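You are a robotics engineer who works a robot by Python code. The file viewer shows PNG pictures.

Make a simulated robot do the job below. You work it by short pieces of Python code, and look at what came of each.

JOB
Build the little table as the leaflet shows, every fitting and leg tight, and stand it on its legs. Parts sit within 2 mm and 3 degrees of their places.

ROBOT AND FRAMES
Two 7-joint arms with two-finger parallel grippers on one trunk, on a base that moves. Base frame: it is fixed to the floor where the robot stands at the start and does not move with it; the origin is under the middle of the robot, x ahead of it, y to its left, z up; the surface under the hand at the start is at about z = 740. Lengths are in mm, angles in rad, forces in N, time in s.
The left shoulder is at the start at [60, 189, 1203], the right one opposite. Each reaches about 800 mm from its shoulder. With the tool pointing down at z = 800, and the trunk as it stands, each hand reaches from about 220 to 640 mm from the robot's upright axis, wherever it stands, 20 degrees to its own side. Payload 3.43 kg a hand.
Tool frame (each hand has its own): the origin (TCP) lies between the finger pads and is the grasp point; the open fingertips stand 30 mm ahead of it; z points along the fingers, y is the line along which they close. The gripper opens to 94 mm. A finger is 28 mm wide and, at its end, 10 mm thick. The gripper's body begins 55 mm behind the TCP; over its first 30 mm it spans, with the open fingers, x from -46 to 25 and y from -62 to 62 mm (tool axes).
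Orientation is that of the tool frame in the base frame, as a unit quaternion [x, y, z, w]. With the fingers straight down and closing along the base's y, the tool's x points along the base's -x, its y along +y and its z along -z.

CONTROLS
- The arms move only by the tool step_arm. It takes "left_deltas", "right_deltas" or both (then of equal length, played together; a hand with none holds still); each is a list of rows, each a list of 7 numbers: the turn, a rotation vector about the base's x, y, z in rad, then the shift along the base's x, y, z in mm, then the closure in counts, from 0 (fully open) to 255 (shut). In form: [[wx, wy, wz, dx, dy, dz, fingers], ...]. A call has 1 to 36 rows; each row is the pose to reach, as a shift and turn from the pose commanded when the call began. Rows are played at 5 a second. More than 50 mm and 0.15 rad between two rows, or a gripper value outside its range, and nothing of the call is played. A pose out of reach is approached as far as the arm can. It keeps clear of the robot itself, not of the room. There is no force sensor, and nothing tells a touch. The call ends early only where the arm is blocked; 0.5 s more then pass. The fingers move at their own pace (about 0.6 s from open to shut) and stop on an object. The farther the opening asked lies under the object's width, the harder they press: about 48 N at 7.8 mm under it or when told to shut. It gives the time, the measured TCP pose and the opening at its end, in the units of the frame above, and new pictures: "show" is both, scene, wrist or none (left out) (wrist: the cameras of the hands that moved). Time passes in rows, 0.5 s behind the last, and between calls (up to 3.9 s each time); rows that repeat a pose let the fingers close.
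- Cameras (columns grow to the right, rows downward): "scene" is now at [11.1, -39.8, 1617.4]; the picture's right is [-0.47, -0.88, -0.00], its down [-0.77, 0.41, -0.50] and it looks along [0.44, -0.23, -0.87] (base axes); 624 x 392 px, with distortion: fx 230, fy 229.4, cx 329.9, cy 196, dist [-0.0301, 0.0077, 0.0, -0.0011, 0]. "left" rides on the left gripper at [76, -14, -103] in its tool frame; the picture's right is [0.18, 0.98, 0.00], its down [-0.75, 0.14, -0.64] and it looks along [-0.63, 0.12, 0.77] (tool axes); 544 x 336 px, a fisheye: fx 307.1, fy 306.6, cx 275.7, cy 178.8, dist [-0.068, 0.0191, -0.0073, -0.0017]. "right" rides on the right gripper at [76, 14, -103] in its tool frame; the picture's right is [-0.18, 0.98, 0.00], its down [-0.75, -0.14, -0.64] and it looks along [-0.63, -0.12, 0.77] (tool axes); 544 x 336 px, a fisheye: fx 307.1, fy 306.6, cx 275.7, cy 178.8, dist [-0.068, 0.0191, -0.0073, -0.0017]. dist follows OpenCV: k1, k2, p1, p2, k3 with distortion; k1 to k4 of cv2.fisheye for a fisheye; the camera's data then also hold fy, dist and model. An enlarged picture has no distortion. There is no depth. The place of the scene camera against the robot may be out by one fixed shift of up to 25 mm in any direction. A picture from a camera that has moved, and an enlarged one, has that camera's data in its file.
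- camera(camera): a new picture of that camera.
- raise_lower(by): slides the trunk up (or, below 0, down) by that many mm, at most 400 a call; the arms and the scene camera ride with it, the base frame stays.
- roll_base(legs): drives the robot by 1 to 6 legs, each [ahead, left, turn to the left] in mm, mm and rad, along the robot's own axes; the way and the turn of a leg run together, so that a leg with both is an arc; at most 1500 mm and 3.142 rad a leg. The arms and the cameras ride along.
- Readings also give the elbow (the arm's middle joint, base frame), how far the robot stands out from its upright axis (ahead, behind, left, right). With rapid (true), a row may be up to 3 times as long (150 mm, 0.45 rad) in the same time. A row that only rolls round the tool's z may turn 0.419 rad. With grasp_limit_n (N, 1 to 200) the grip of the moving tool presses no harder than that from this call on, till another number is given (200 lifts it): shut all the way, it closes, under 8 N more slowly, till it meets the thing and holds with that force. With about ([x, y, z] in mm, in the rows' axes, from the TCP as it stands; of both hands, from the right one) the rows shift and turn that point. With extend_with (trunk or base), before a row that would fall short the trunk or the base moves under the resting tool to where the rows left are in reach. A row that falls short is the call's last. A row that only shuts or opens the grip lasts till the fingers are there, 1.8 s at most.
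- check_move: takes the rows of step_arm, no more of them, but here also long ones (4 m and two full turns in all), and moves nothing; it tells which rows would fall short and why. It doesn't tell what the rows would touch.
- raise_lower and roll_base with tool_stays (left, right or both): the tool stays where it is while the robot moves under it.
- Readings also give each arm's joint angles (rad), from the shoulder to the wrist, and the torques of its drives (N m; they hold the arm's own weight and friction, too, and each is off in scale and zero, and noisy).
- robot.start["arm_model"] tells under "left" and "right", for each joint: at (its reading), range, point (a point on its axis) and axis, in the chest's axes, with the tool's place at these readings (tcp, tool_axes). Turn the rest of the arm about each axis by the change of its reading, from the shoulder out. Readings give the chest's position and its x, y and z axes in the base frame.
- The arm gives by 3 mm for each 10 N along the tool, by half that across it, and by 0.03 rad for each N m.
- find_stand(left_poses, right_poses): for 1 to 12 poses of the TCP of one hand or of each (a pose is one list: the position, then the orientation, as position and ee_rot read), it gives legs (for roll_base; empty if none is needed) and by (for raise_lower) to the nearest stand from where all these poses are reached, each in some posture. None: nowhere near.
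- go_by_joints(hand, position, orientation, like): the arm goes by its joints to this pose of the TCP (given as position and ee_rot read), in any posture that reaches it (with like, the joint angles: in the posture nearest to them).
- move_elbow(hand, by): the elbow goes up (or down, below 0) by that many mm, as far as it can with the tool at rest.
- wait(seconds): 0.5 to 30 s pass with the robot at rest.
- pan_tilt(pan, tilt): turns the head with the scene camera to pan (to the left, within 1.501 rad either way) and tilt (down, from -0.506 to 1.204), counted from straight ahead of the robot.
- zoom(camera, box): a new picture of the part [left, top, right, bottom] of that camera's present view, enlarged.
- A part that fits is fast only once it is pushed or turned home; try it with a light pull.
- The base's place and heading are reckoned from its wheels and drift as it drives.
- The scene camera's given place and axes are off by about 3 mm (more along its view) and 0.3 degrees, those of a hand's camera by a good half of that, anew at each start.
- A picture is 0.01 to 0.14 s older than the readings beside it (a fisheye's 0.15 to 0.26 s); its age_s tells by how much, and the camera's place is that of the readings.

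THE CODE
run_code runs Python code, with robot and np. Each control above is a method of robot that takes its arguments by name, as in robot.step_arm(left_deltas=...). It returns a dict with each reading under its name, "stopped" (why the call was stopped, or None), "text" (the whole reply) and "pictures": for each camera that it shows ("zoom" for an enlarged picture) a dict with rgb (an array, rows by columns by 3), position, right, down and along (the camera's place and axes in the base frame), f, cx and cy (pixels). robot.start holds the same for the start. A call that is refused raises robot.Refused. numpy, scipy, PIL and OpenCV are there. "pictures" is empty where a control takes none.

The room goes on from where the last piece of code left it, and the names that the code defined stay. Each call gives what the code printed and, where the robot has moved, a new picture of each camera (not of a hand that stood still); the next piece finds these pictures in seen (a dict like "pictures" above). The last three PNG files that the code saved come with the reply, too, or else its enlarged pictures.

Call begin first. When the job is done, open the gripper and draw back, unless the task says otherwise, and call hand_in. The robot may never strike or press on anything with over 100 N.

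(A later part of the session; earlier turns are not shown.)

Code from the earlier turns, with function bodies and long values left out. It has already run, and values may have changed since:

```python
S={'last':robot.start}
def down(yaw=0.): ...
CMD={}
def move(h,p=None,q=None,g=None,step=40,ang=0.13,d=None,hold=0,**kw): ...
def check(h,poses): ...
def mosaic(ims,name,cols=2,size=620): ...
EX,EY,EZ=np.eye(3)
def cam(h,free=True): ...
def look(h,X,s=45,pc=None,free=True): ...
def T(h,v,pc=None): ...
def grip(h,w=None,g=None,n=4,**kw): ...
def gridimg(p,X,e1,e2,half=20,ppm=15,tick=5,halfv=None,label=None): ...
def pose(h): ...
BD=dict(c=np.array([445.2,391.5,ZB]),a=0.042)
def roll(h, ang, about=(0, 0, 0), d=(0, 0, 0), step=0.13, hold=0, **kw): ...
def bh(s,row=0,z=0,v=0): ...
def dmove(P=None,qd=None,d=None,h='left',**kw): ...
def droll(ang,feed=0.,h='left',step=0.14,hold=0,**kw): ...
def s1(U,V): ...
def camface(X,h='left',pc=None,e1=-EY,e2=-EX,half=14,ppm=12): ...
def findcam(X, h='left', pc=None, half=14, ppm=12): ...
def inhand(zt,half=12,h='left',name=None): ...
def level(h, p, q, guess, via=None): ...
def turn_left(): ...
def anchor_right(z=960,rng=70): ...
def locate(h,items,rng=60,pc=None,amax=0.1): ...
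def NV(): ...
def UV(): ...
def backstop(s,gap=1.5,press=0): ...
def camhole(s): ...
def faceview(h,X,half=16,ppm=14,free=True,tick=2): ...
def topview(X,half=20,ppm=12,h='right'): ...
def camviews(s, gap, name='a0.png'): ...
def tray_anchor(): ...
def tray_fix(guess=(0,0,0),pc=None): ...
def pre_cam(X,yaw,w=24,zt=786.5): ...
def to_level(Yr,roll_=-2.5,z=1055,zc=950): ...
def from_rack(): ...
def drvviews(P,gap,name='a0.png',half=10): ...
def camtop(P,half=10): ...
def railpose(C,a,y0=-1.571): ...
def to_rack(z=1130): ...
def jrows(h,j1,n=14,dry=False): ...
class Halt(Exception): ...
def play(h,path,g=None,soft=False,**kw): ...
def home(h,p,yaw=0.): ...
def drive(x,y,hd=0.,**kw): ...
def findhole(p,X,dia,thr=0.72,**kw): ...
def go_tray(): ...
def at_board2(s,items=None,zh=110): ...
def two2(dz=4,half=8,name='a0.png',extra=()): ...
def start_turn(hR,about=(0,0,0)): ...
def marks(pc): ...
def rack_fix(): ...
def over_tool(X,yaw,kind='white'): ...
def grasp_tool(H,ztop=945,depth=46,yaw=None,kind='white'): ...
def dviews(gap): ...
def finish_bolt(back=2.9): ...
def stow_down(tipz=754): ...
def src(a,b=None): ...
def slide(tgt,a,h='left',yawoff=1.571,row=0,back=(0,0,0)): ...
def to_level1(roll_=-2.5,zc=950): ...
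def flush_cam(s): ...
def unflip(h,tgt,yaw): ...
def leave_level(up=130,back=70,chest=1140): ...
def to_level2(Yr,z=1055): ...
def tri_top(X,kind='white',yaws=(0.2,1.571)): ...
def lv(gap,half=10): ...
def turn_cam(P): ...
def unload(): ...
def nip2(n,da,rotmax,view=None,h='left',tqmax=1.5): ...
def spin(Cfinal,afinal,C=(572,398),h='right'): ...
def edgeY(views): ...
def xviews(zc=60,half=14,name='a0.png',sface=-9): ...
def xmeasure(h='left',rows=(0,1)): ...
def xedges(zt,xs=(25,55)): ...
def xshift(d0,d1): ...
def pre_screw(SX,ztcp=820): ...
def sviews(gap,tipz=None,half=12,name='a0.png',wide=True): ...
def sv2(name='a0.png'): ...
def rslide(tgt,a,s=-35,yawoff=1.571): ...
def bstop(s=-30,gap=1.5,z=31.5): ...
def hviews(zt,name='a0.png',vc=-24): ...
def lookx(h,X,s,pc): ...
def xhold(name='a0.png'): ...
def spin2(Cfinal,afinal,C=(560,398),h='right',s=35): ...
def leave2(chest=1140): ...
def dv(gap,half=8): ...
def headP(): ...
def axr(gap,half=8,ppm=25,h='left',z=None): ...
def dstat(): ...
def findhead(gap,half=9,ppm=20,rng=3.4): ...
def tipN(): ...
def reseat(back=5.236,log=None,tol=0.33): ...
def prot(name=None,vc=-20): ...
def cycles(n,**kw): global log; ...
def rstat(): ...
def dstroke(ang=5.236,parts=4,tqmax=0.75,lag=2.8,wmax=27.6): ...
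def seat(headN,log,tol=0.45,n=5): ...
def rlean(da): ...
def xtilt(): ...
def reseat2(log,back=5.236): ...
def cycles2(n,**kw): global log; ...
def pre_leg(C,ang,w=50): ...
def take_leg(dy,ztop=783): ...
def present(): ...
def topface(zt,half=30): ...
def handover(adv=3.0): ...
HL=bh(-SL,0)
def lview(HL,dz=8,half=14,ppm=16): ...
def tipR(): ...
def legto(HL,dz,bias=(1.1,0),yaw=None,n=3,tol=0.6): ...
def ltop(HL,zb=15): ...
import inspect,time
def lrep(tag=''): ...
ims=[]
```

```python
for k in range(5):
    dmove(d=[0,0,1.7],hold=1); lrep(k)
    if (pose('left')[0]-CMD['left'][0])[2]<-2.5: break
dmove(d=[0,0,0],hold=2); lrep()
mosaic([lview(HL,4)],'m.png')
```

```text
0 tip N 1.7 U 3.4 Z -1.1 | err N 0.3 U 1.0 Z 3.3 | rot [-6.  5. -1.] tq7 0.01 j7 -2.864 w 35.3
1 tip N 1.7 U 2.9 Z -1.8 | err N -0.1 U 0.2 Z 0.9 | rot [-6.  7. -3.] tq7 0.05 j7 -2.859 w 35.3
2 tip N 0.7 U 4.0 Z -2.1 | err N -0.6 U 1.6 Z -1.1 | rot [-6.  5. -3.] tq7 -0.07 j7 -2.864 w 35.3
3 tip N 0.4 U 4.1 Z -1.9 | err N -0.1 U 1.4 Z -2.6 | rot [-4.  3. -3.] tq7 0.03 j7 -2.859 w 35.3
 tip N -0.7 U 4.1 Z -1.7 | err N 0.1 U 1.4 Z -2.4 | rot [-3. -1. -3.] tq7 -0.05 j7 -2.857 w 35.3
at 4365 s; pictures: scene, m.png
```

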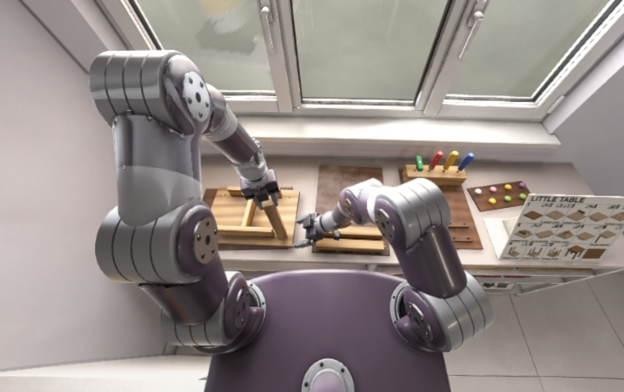

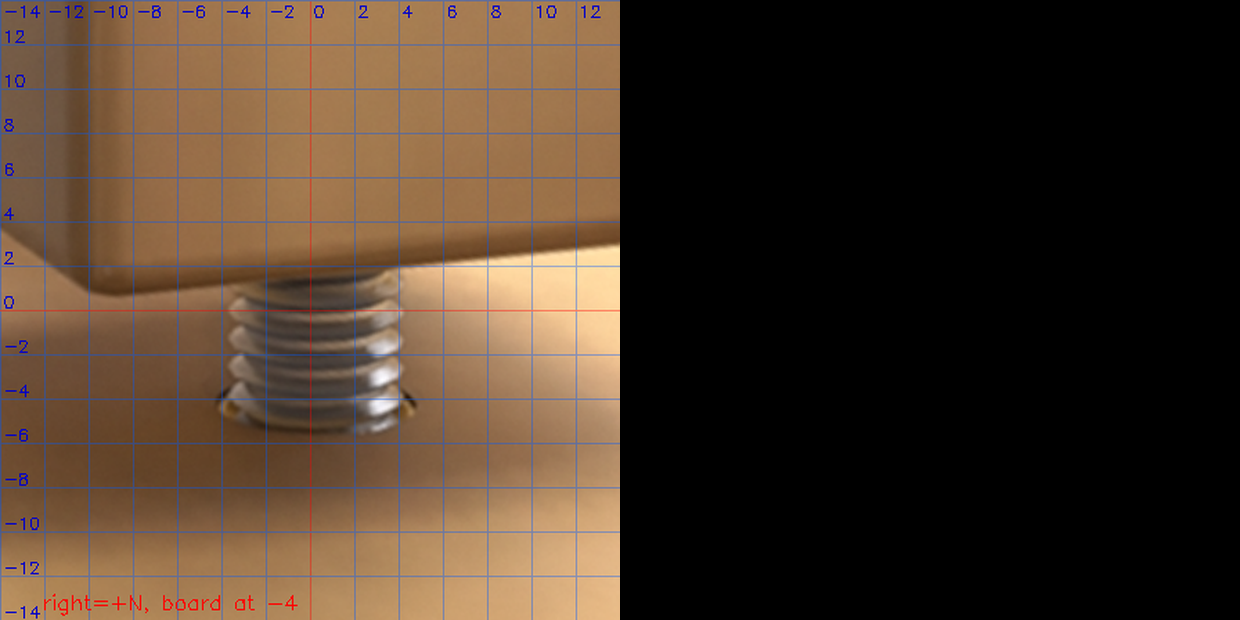

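```python
dmove(d=[0,0,-3.2],hold=2); lrep()
a0=topface(10)
grip('left',42,n=5); lrep('open42')
a1=topface(10); b=lview(HL,4)
mosaic([a0,a1,b],'m.png')
```

```text
tip N 0.9 U 3.5 Z -2.6 | err N 1.6 U 0.8 Z -0.1 | rot [-3. -1. -3.] tq7 0.07 j7 -2.861 w 35.3
open42 tip N -0.5 U 4.0 Z -0.5 | err N 0.3 U 1.3 Z 2.0 | rot [-3. -1. -3.] tq7 -0.01 j7 -2.862 w 42.4
at 4367 s; pictures: scene, left, m.png
```

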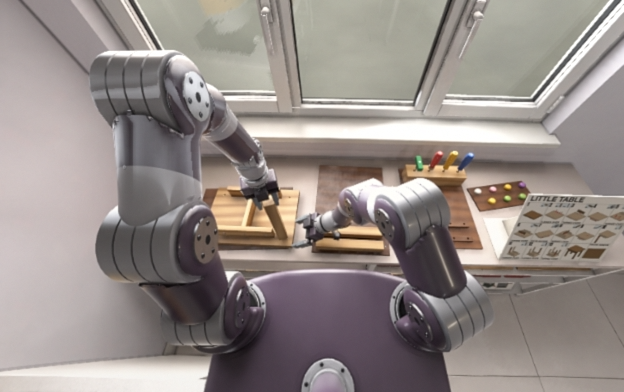

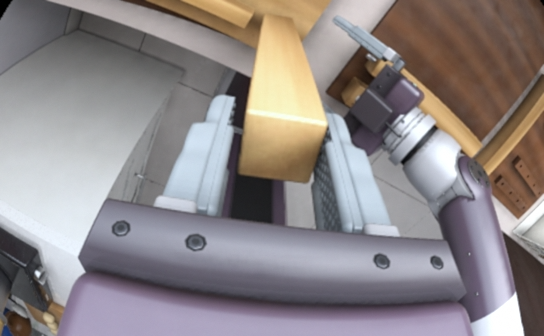

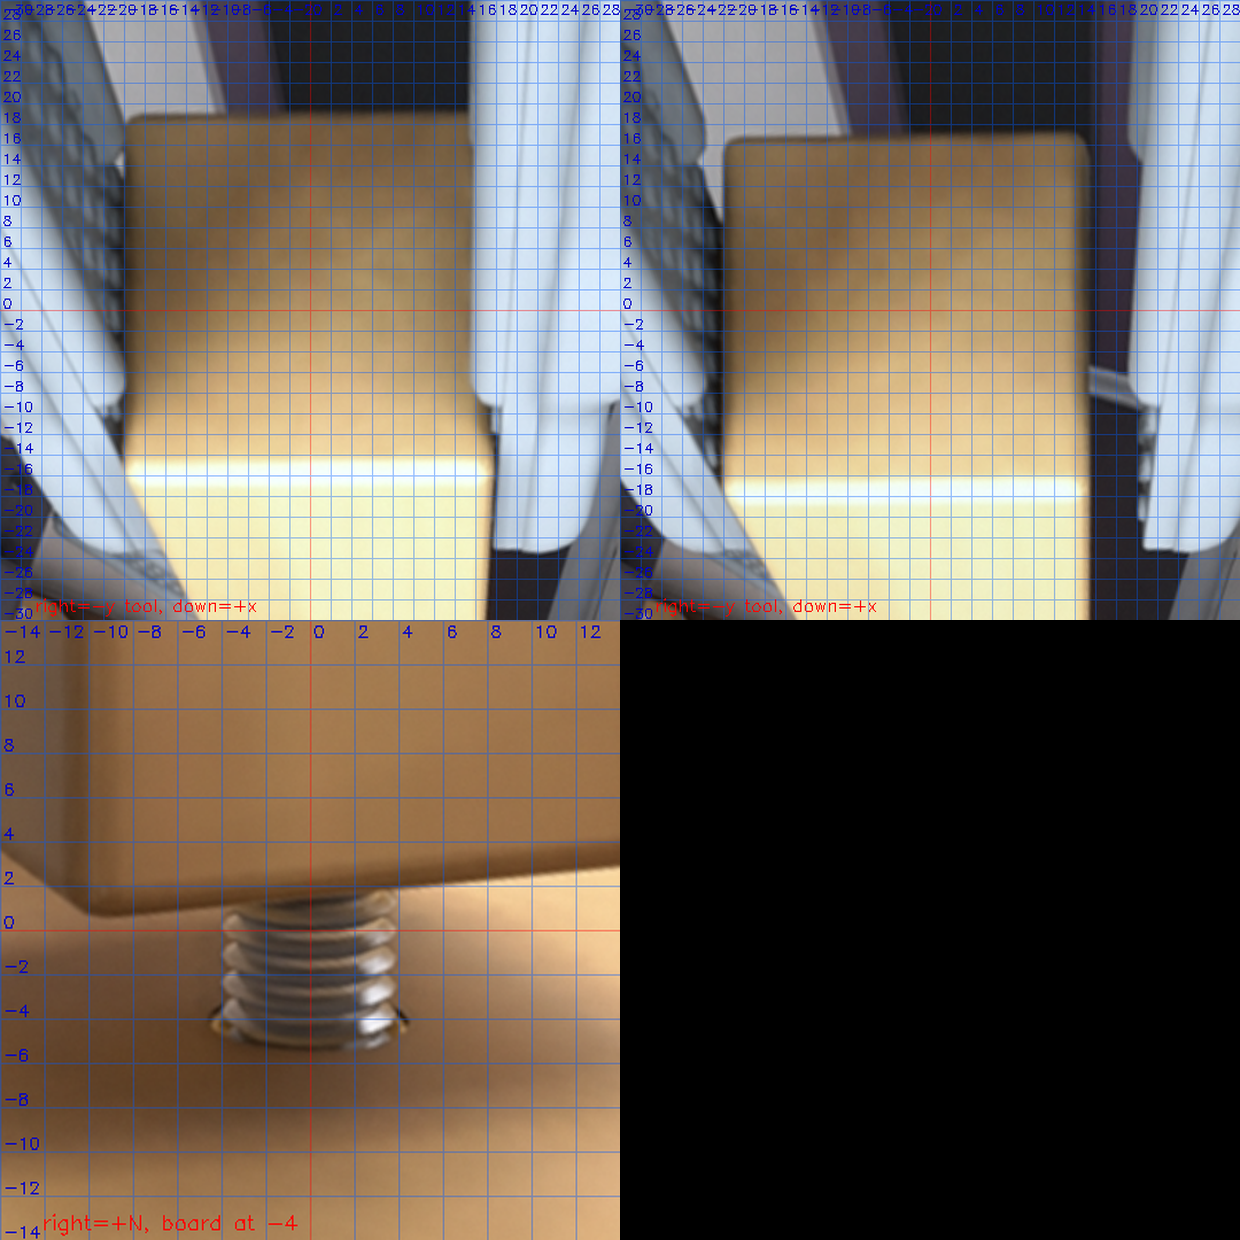

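```python
LC=T('left',[-0.6,2.3,12]); print('leg top',LC,(LC-HL)@NV(),(LC-HL)@UV())
def lyaw(h='left'): 
    v=CMD[h][1].apply(EX); return np.arctan2(-v[1],-v[0])
print(lyaw(),BD['a']+2.9-5.7, down(0.3).apply(EX))
grip('left',66,n=4)
y0=lyaw()
move('left',[LC[0]-0.8,LC[1]-1.0,LC[2]+10-1],down(y0),hold=2); lrep('centred')
def spinroll(ang,step=0.3,hold=1,h='left'):
    n=int(np.ceil(abs(ang)/2.8))
    for k in range(n): r=roll(h,ang/n,step=step,hold=hold if k==n-1 else 0)
    return r
ims=[topface(10)]
spinroll(-1.571,hold=4); lrep(); ims.append(topface(10))
spinroll(-1.571,hold=4); lrep(); ims.append(topface(10))
spinroll(-1.571,hold=4); lrep(); ims.append(topface(10))
mosaic(ims,'m.png')
```

```text
leg top [ 463.69  178.33 1048.21] -0.38764980246929315 1.706492660825727
-2.8402233492063935 -2.8402105686572856 [-0.96 -0.3   0.  ]
centred tip N 0.4 U 3.7 Z -2.6 | err N 0.8 U 1.5 Z 1.9 | rot [-2.  0. -5.] tq7 -0.02 j7 -2.833 w 66.4
 tip N -0.9 U 3.6 Z -2.1 | err N 1.4 U 1.5 Z 2.4 | rot [-4.  2. -4.] tq7 -0.04 j7 -1.246 w 66.4
 tip N -3.2 U -0.7 Z -2.8 | err N 0.8 U 1.1 Z 1.7 | rot [-1.  8. -5.] tq7 -0.05 j7 0.319 w 66.4
 tip N -0.4 U -0.6 Z -1.9 | err N -0.1 U 0.7 Z 2.6 | rot [-5.  3. -1.] tq7 -0.06 j7 1.873 w 66.4
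at 4376 s; pictures: scene, left, m.png
```

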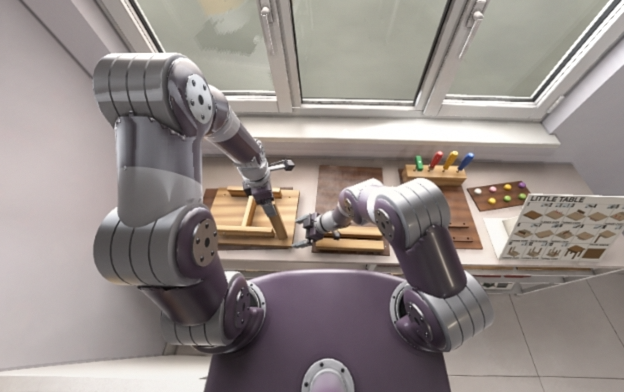

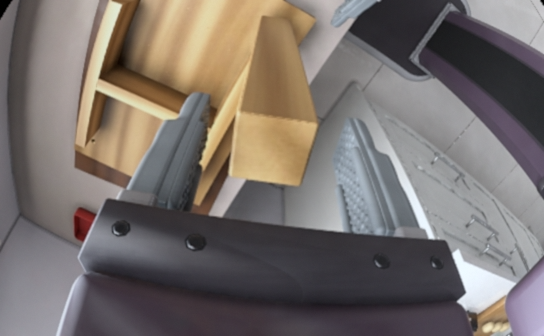

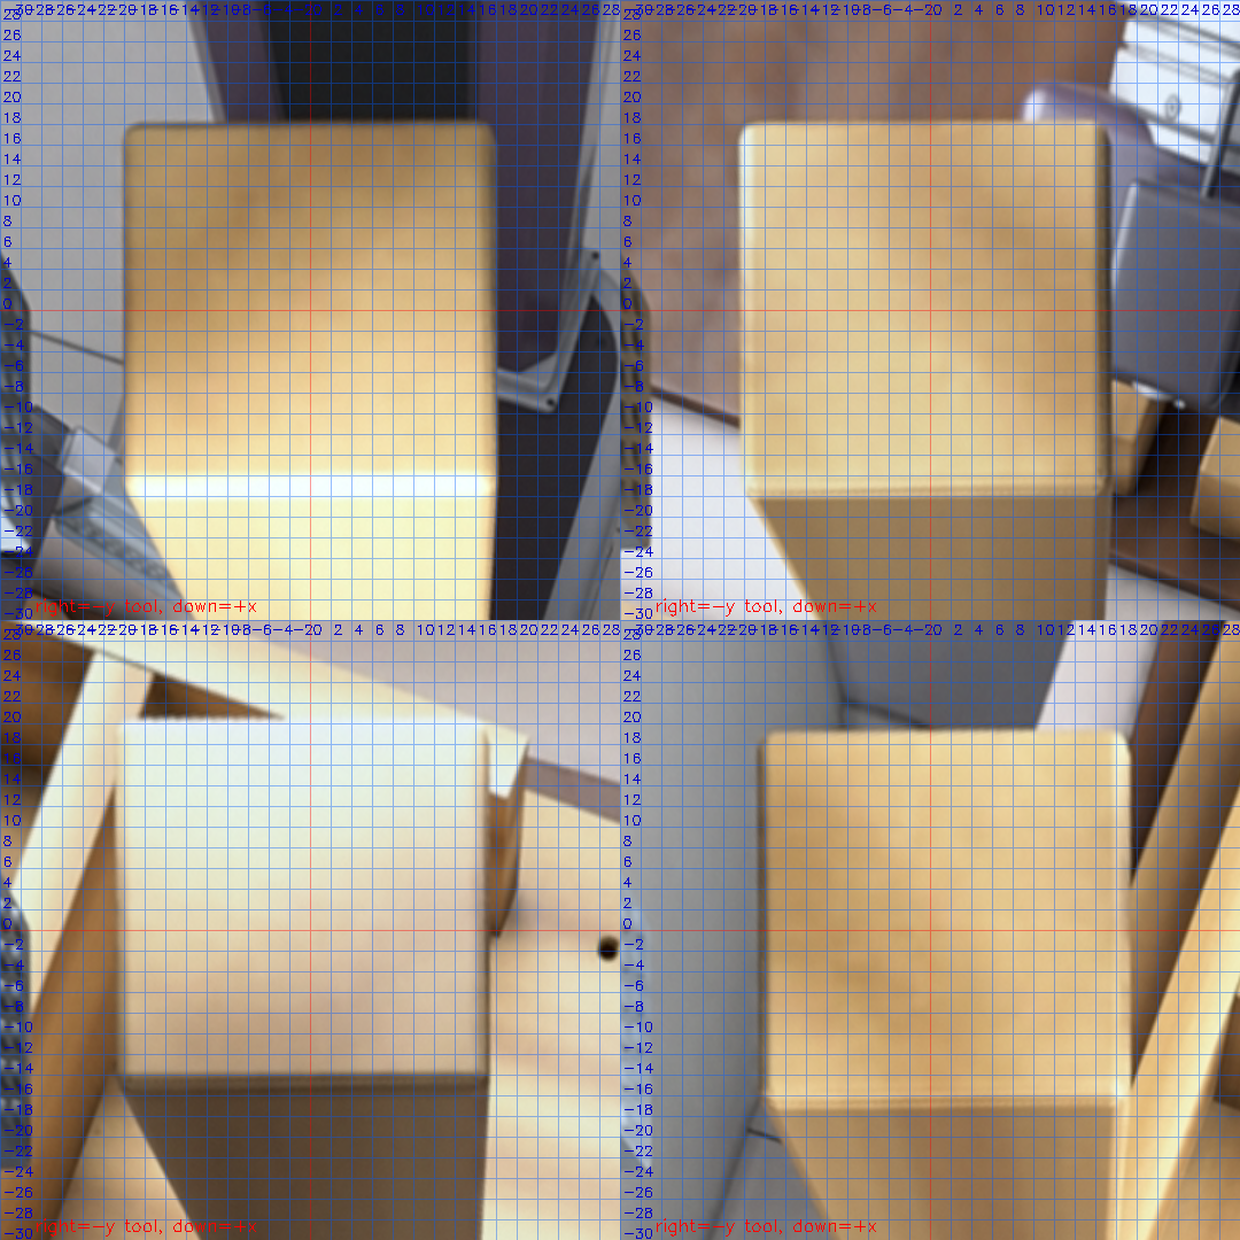

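```python
def lturn(total,chunk=1.571,step=0.26,lim=28):
    done=0; out=[]
    n=int(np.ceil(total/chunk-1e-6))
    for k in range(n):
        roll('left',total/n,step=step,hold=1); done+=total/n; s=dstat(); out.append((s['tq'],s['rot']))
        if abs(s['rot'])>lim: print('TORQUE',out); return done,False
    print('turned',round(done,2),out,'w',s['w'],'errZ %.1f'%(pose('left')[0]-CMD['left'][0])[2])
    return done,True
def lclose():
    w=grip('left',g=255,n=5)
    if not 34.3<w<37: raise Halt('leg grip %.1f'%w)
def lback(ang=4.712):
    grip('left',66,n=4); move('left',d=[0,0,-1.25*ang/6.283]); spinroll(-ang,step=0.38,hold=2)
TURN=5.7; ims=[]
for k in range(3):
    if k: lback()
    lclose(); d,ok=lturn(4.712); TURN+=d; lrep(); ims.append(lview(HL,4))
    if not ok: break
mosaic(ims+[topface(10)],'m.png'); print(TURN)
```

```text
turned 4.71 [(-0.02, 0), (0.1, 4), (-0.05, 8)] w 35.5 errZ 1.4
 tip N -0.9 U 2.3 Z -3.1 | err N -0.3 U -0.4 Z 1.4 | rot [ 0.  0. -8.] tq7 -0.05 j7 -2.817 w 35.5
turned 4.71 [(0.08, 2), (0.05, 1), (0.01, 4)] w 35.4 errZ 0.6
 tip N -0.2 U 3.0 Z -4.8 | err N 0.1 U 0.9 Z 0.6 | rot [-2.  0. -4.] tq7 0.01 j7 -2.826 w 35.4
turned 4.71 [(-0.02, 6), (-0.06, 5), (0.05, 4)] w 35.5 errZ 1.6
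 tip N -0.1 U 4.2 Z -4.8 | err N 0.2 U 2.0 Z 1.6 | rot [-2.  0. -4.] tq7 0.05 j7 -2.831 w 35.5
19.836
at 4407 s; pictures: scene, left, m.png
```

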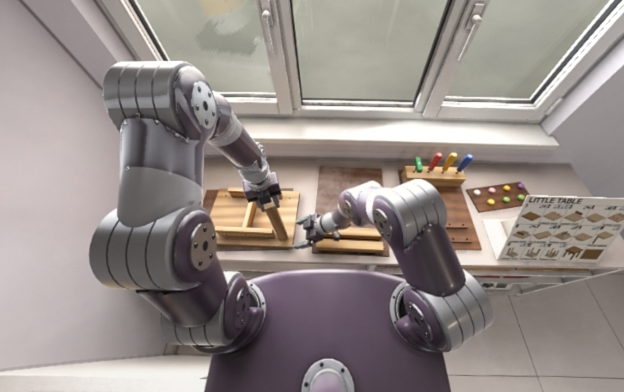

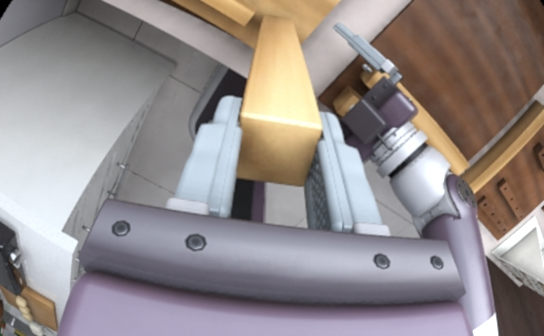

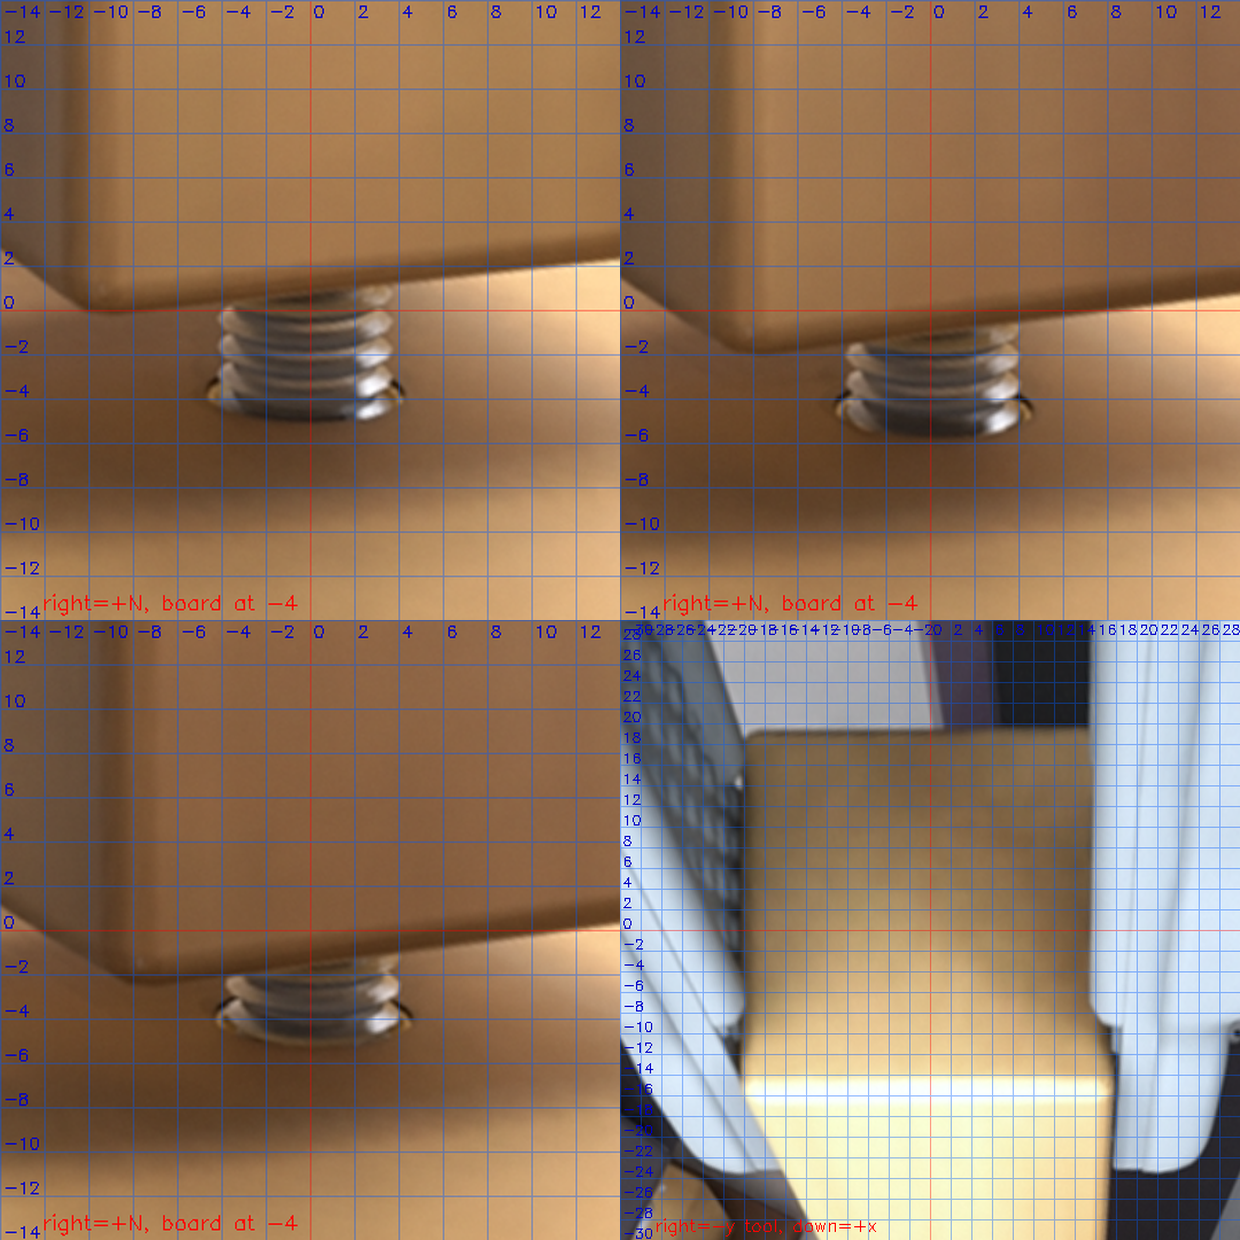

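```python
ims=[]
for k in range(4):
    lback(); lclose(); d,ok=lturn(4.712); TURN+=d; lrep(); 
    if k%2: ims.append(lview(HL,4,half=30,ppm=10))
    if not ok: break
mosaic(ims+[topface(10)],'m.png'); print(TURN,S['last']['left_joint angles'],S['last'].get('chest'))
```

```text
turned 4.71 [(-0.05, 8), (0.11, 5), (0.05, 6)] w 35.7 errZ 0.3
 tip N -0.5 U 2.7 Z -7.0 | err N 0.6 U 0.2 Z 0.3 | rot [-0. -2. -6.] tq7 0.05 j7 -2.824 w 35.7
turned 4.71 [(0.14, 4), (0.16, 4), (-0.05, 6)] w 35.4 errZ 0.6
 tip N 0.7 U 2.9 Z -7.6 | err N 1.0 U 0.7 Z 0.6 | rot [-2.  0. -6.] tq7 -0.05 j7 -2.82 w 35.4
turned 4.71 [(0.12, 2), (0.11, 4), (0.11, 6)] w 35.4 errZ 1.3
 tip N 0.3 U 3.8 Z -7.9 | err N 0.9 U 1.1 Z 1.3 | rot [ 0.  0. -6.] tq7 0.11 j7 -2.822 w 35.4
turned 4.71 [(0.0, 0), (0.12, 4), (0.13, 4)] w 35.3 errZ 0.2
 tip N -0.0 U 4.1 Z -9.9 | err N 0.3 U 1.9 Z 0.2 | rot [-2.  0. -4.] tq7 0.13 j7 -2.829 w 35.3
38.684 [-0.012, 0.253, 0.613, 1.876, 0.003, 0.396, -2.829] None
at 4457 s; pictures: scene, left, m.png
```

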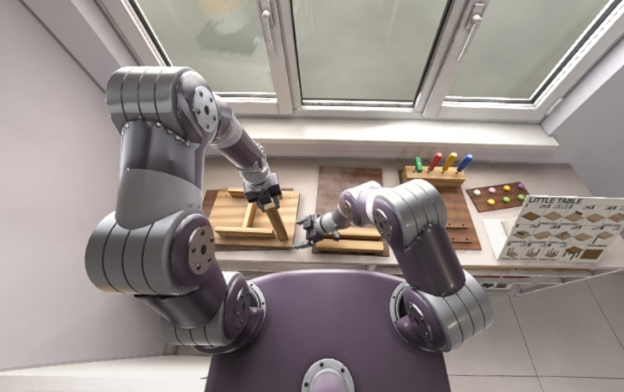

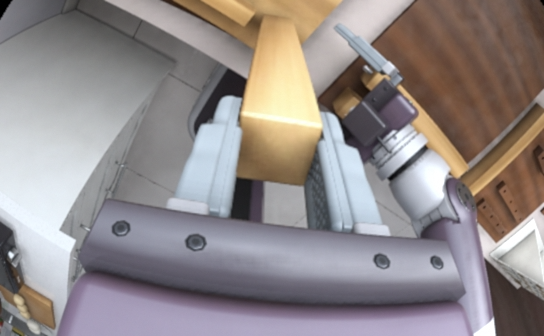

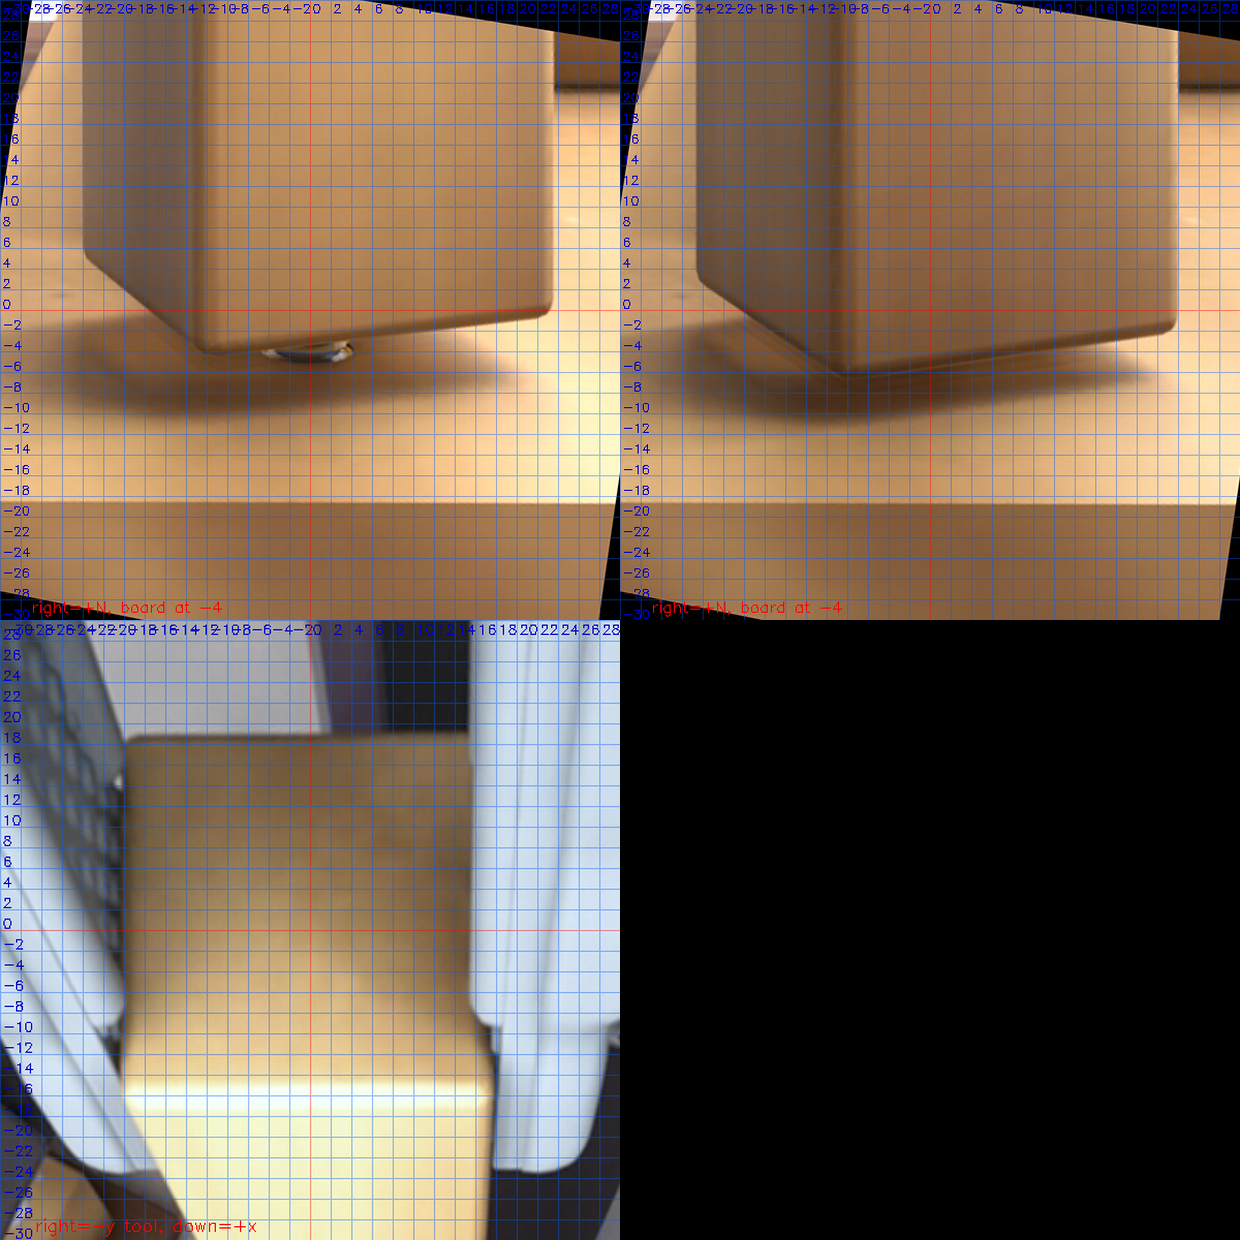

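```python
ims=[]
for k in range(3):
    lback(); lclose(); d,ok=lturn(4.712,chunk=0.786,lim=22); TURN+=d; lrep(); 
    ims.append(lview(HL,0,half=30,ppm=10))
    if not ok: break
mosaic(ims+[topface(10)],'m.png'); print(TURN,S['last']['left_joint angles'],[k for k in S['last'].keys()])
```

```text
turned 4.71 [(0.1, 4), (0.05, 0), (0.08, 5), (-0.06, 8), (-0.06, 4), (0.1, 2)] w 35.4 errZ 0.7
 tip N 0.1 U 2.4 Z -10.4 | err N 0.5 U 0.3 Z 0.7 | rot [-2.  0. -2.] tq7 0.1 j7 -2.831 w 35.4
turned 4.71 [(-0.05, 4), (0.11, 0), (-0.01, 5), (0.12, 4), (-0.09, 8), (-0.04, 2)] w 35.5 errZ 0.6
 tip N -0.1 U 3.4 Z -11.4 | err N 1.0 U 1.0 Z 0.6 | rot [-0. -2. -2.] tq7 -0.04 j7 -2.824 w 35.5
turned 4.71 [(0.12, 4), (-0.09, -2), (-0.02, 10), (0.06, 4), (0.01, 10), (-0.05, 2)] w 35.5 errZ 1.4
 tip N 0.2 U 4.7 Z -11.5 | err N 0.8 U 2.0 Z 1.4 | rot [ 0.  0. -2.] tq7 -0.05 j7 -2.831 w 35.5
52.82000000000001 [-0.012, 0.253, 0.623, 1.871, 0.002, 0.391, -2.831] ['stopped', 'text', 'clock', 'left_position', 'left_ee_rot', 'left_grip_width', 'left_joint angles', 'left_joint torques', 'left_elbow', 'right_position', 'right_ee_rot', 'right_grip_width', 'right_joint angles', 'right_joint torques', 'right_elbow', "left joints allow a turn about the tool's z of", 'trunk travel left (down, up)', 'robot x, y, heading', 'stands out', 'chest position', 'chest axes', 'head pan, tilt', 'pictures']
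at 4499 s; pictures: scene, m.png
```

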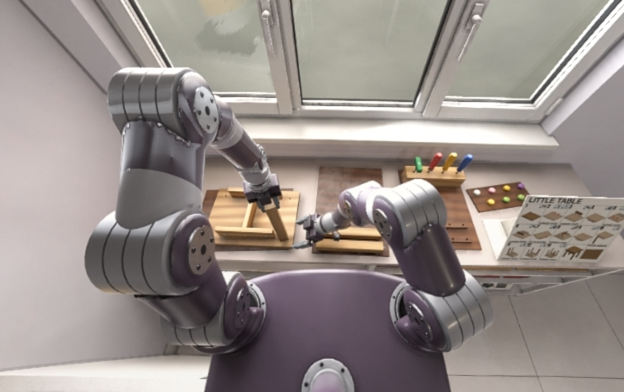

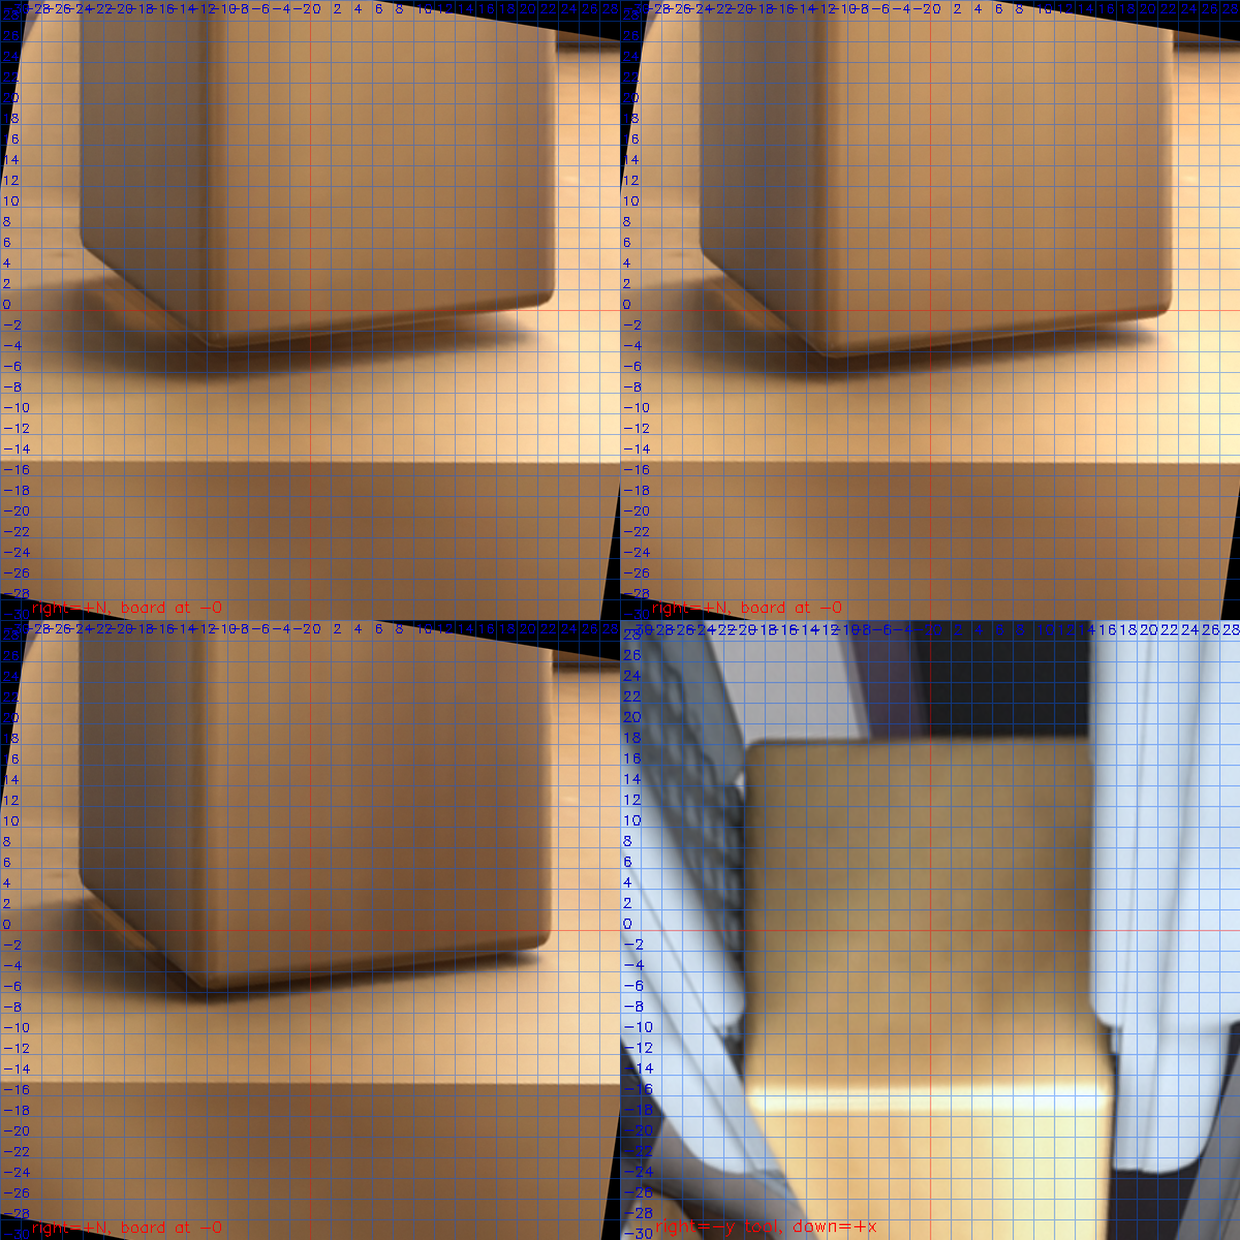

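```python
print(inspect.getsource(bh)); qV=CMD['right'][1]; print(qV.apply(EZ),qV.apply(EX),qV.apply(EY))
PH=bh(-120,1,55); print(PH)
pv=CMD['right'][0].copy()
move('right',d=-UV()*20+[0,0,10])
tg=PH-UV()*55+[0,0,5]
print(check('right',tg,qV)); print(check('right',PH,qV))
```

```text
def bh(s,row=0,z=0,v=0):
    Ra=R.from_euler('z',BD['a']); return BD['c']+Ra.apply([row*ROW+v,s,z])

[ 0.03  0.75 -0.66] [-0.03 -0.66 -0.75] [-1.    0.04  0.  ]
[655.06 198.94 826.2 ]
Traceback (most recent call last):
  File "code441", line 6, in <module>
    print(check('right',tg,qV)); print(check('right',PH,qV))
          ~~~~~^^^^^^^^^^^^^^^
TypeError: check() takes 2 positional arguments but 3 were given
at 4499 s; pictures: scene, right
```

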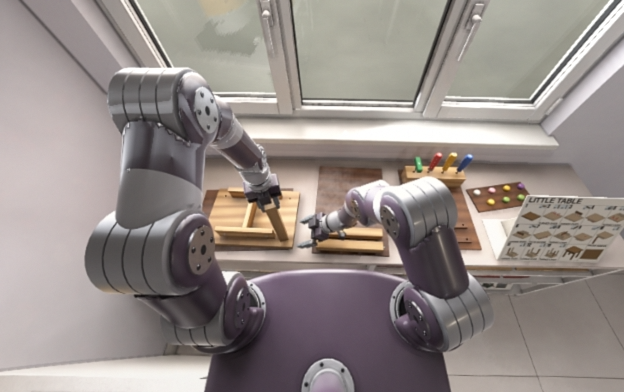

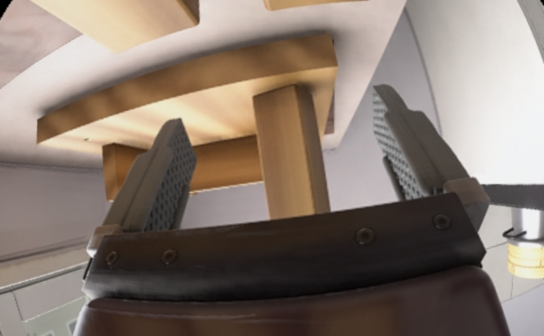

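```python
p0,q0=CMD['right']
p1=PH-UV()*80+[0,0,5]
print(check('right',[(p1,qV),(tg,qV),(PH,qV)]))
```

```text
right hand would fall short: row 1, 2, 3 (row 1: the arm would meet the robot's body; short by 17.0 mm and 0.0 rad; the last pose is in reach with the trunk moved by -150.0 mm; with extend_with the robot looks for a place from which the rows are in reach)
at 4499 s; pictures: scene
```

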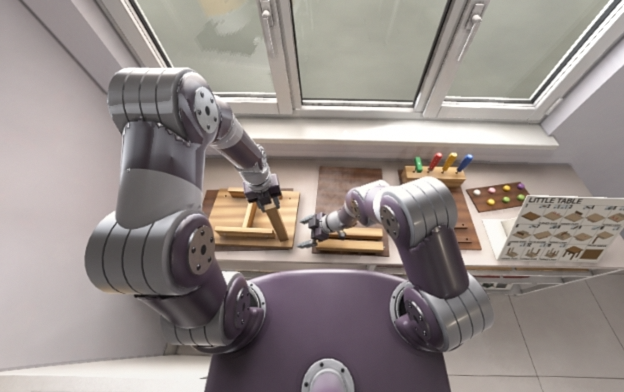

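```python
move('right',pv,qV,hold=2)
def lfine(total,step=0.2,lim=22):
    done=0; out=[]
    while done<total-1e-6:
        a=min(step,total-done); roll('left',a,step=0.13,hold=0); done+=a; s=dstat(); out.append((round(done,2),s['tq'],s['rot']))
        if abs(s['rot'])>lim: print('TORQUE',out[-6:]); return done,False
    print('turned',round(done,2),'max rot',max(o[2] for o in out)); return done,True
lback(); lclose(); d,ok=lturn(2.356,chunk=0.6,lim=22); TURN+=d
if ok: d,ok=lfine(2.356); TURN+=d
lrep(); ims=[lview(HL,0,half=30,ppm=10)]
if ok:
    lback(); lclose(); d,ok=lfine(4.712); TURN+=d; lrep(); ims.append(lview(HL,0,half=30,ppm=10))
print(TURN,'yaw rel. board',lyaw()-BD['a'],(lyaw()-BD['a']+0.7854)%1.5708-0.7854)
mosaic(ims+ltop(HL,0)[1:],'m.png')
```

```text
turned 2.36 [(-0.03, 1), (-0.06, -2), (-0.01, 5), (0.01, 5)] w 35.3 errZ 2.1
turned 2.36 max rot 8
 tip N 1.0 U 2.9 Z -12.3 | err N 1.4 U 0.7 Z 1.6 | rot [-2.  0. -8.] tq7 0.07 j7 -2.824 w 35.3
TORQUE [(0.2, 0.03, 2), (0.4, -0.33, 13), (0.6, -1.53, 57)]
 tip N -0.3 U -1.5 Z -11.2 | err N -0.0 U 1.1 Z 3.6 | rot [ -0.   6. -57.] tq7 -1.53 j7 1.314 w 35.4
58.13200000000001 yaw rel. board 1.31298721945089 -0.25781278054910983
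at 4529 s; pictures: scene, right, left, m.png
```

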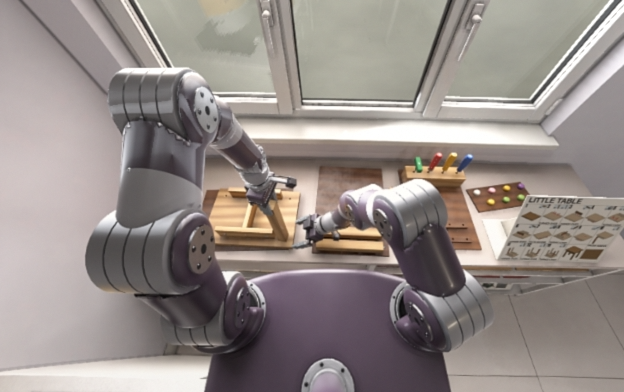

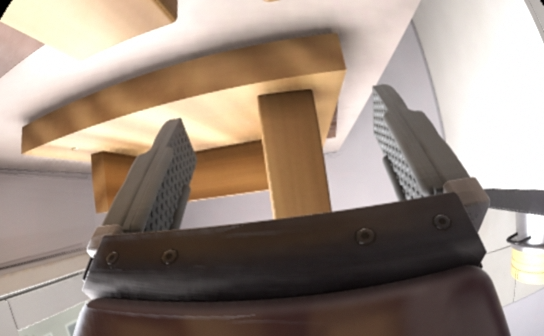

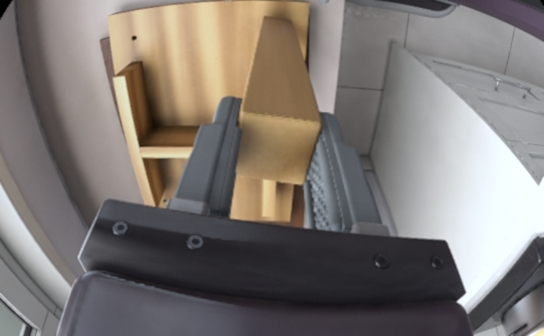

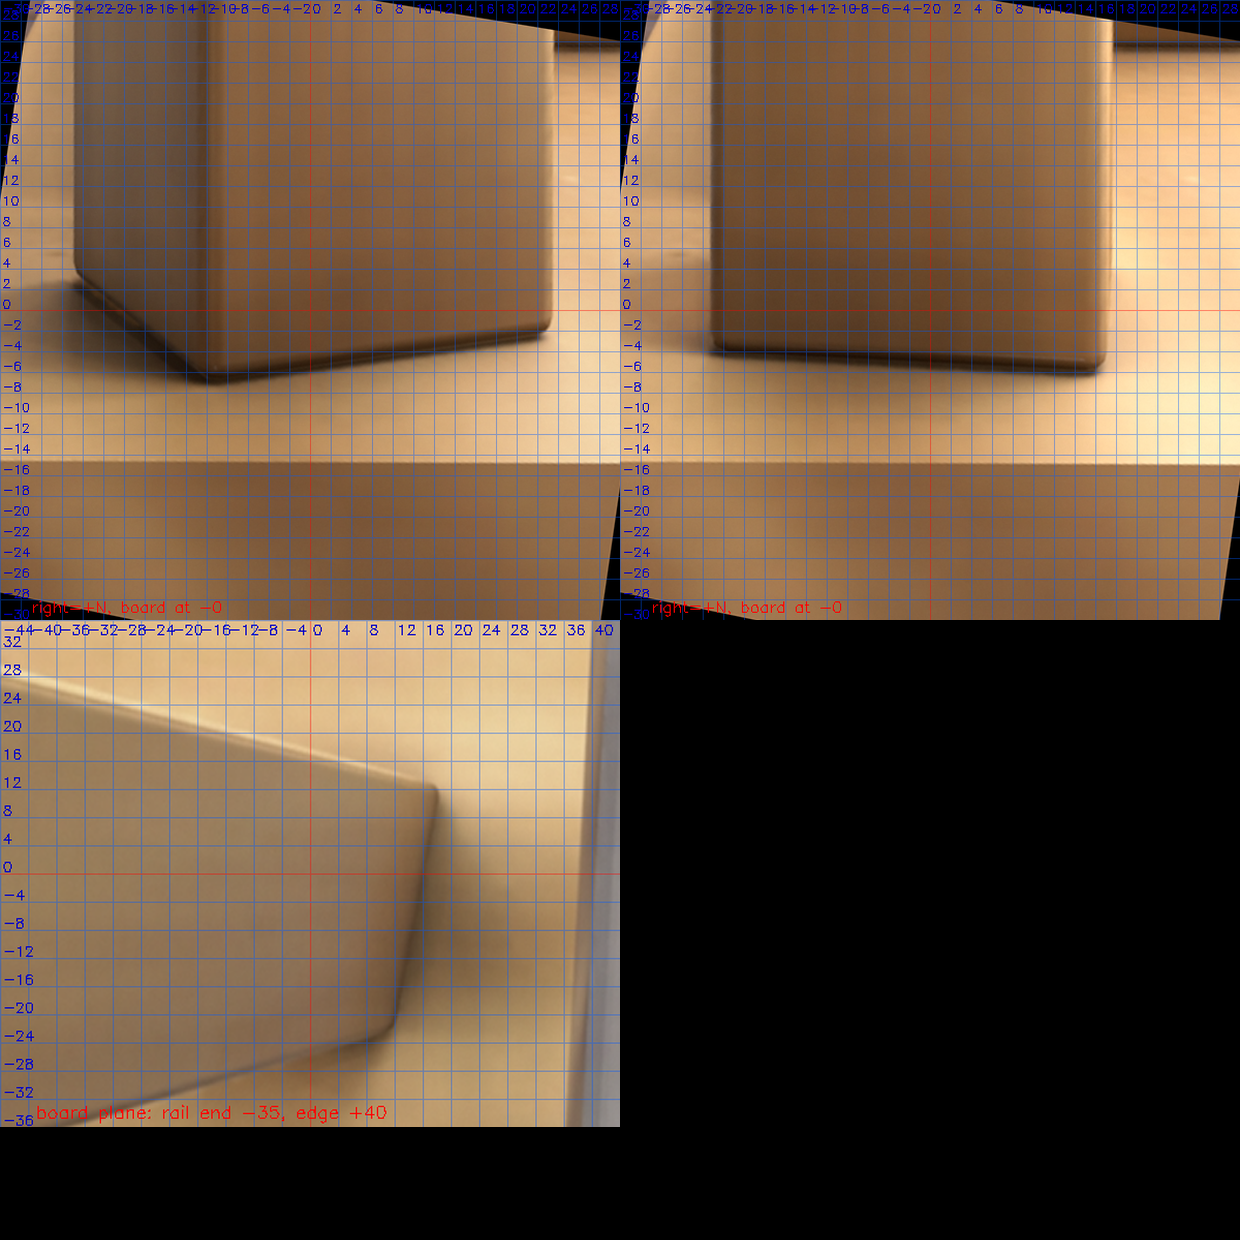

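```python
for k in range(3):
    roll('left',-0.018,hold=1); print(dstat())
grip('left',66,n=5); lrep()
def lboard(HL,ppm=3,half=120):
    pc=cam('left'); return gridimg(pc,HL,-UV(),-NV(),half,ppm,20,label='board plane')
z=look('left',HL+[0,0,0],110,free=False)
a=gridimg(z,HL,-UV(),-NV(),60,8,4,halfv=60,label='board plane')
mosaic([a,topface(10),lview(HL,0,half=30,ppm=10)],'m.png')
```

```text
{'tq': -1.18, 'rot': 28, 'lag': 0.1, 'w': 35.4, 'j7': 1.326, 'rw': 94.1}
{'tq': -0.85, 'rot': 17, 'lag': 0.1, 'w': 35.4, 'j7': 1.328, 'rw': 94.1}
{'tq': -0.29, 'rot': 1, 'lag': 0.1, 'w': 35.4, 'j7': 1.332, 'rw': 94.1}
 tip N -0.6 U -0.3 Z -13.0 | err N -0.6 U 1.1 Z 1.8 | rot [-1.  2. -3.] tq7 0.02 j7 1.332 w 66.5
at 4532 s; pictures: scene, left, m.png
```

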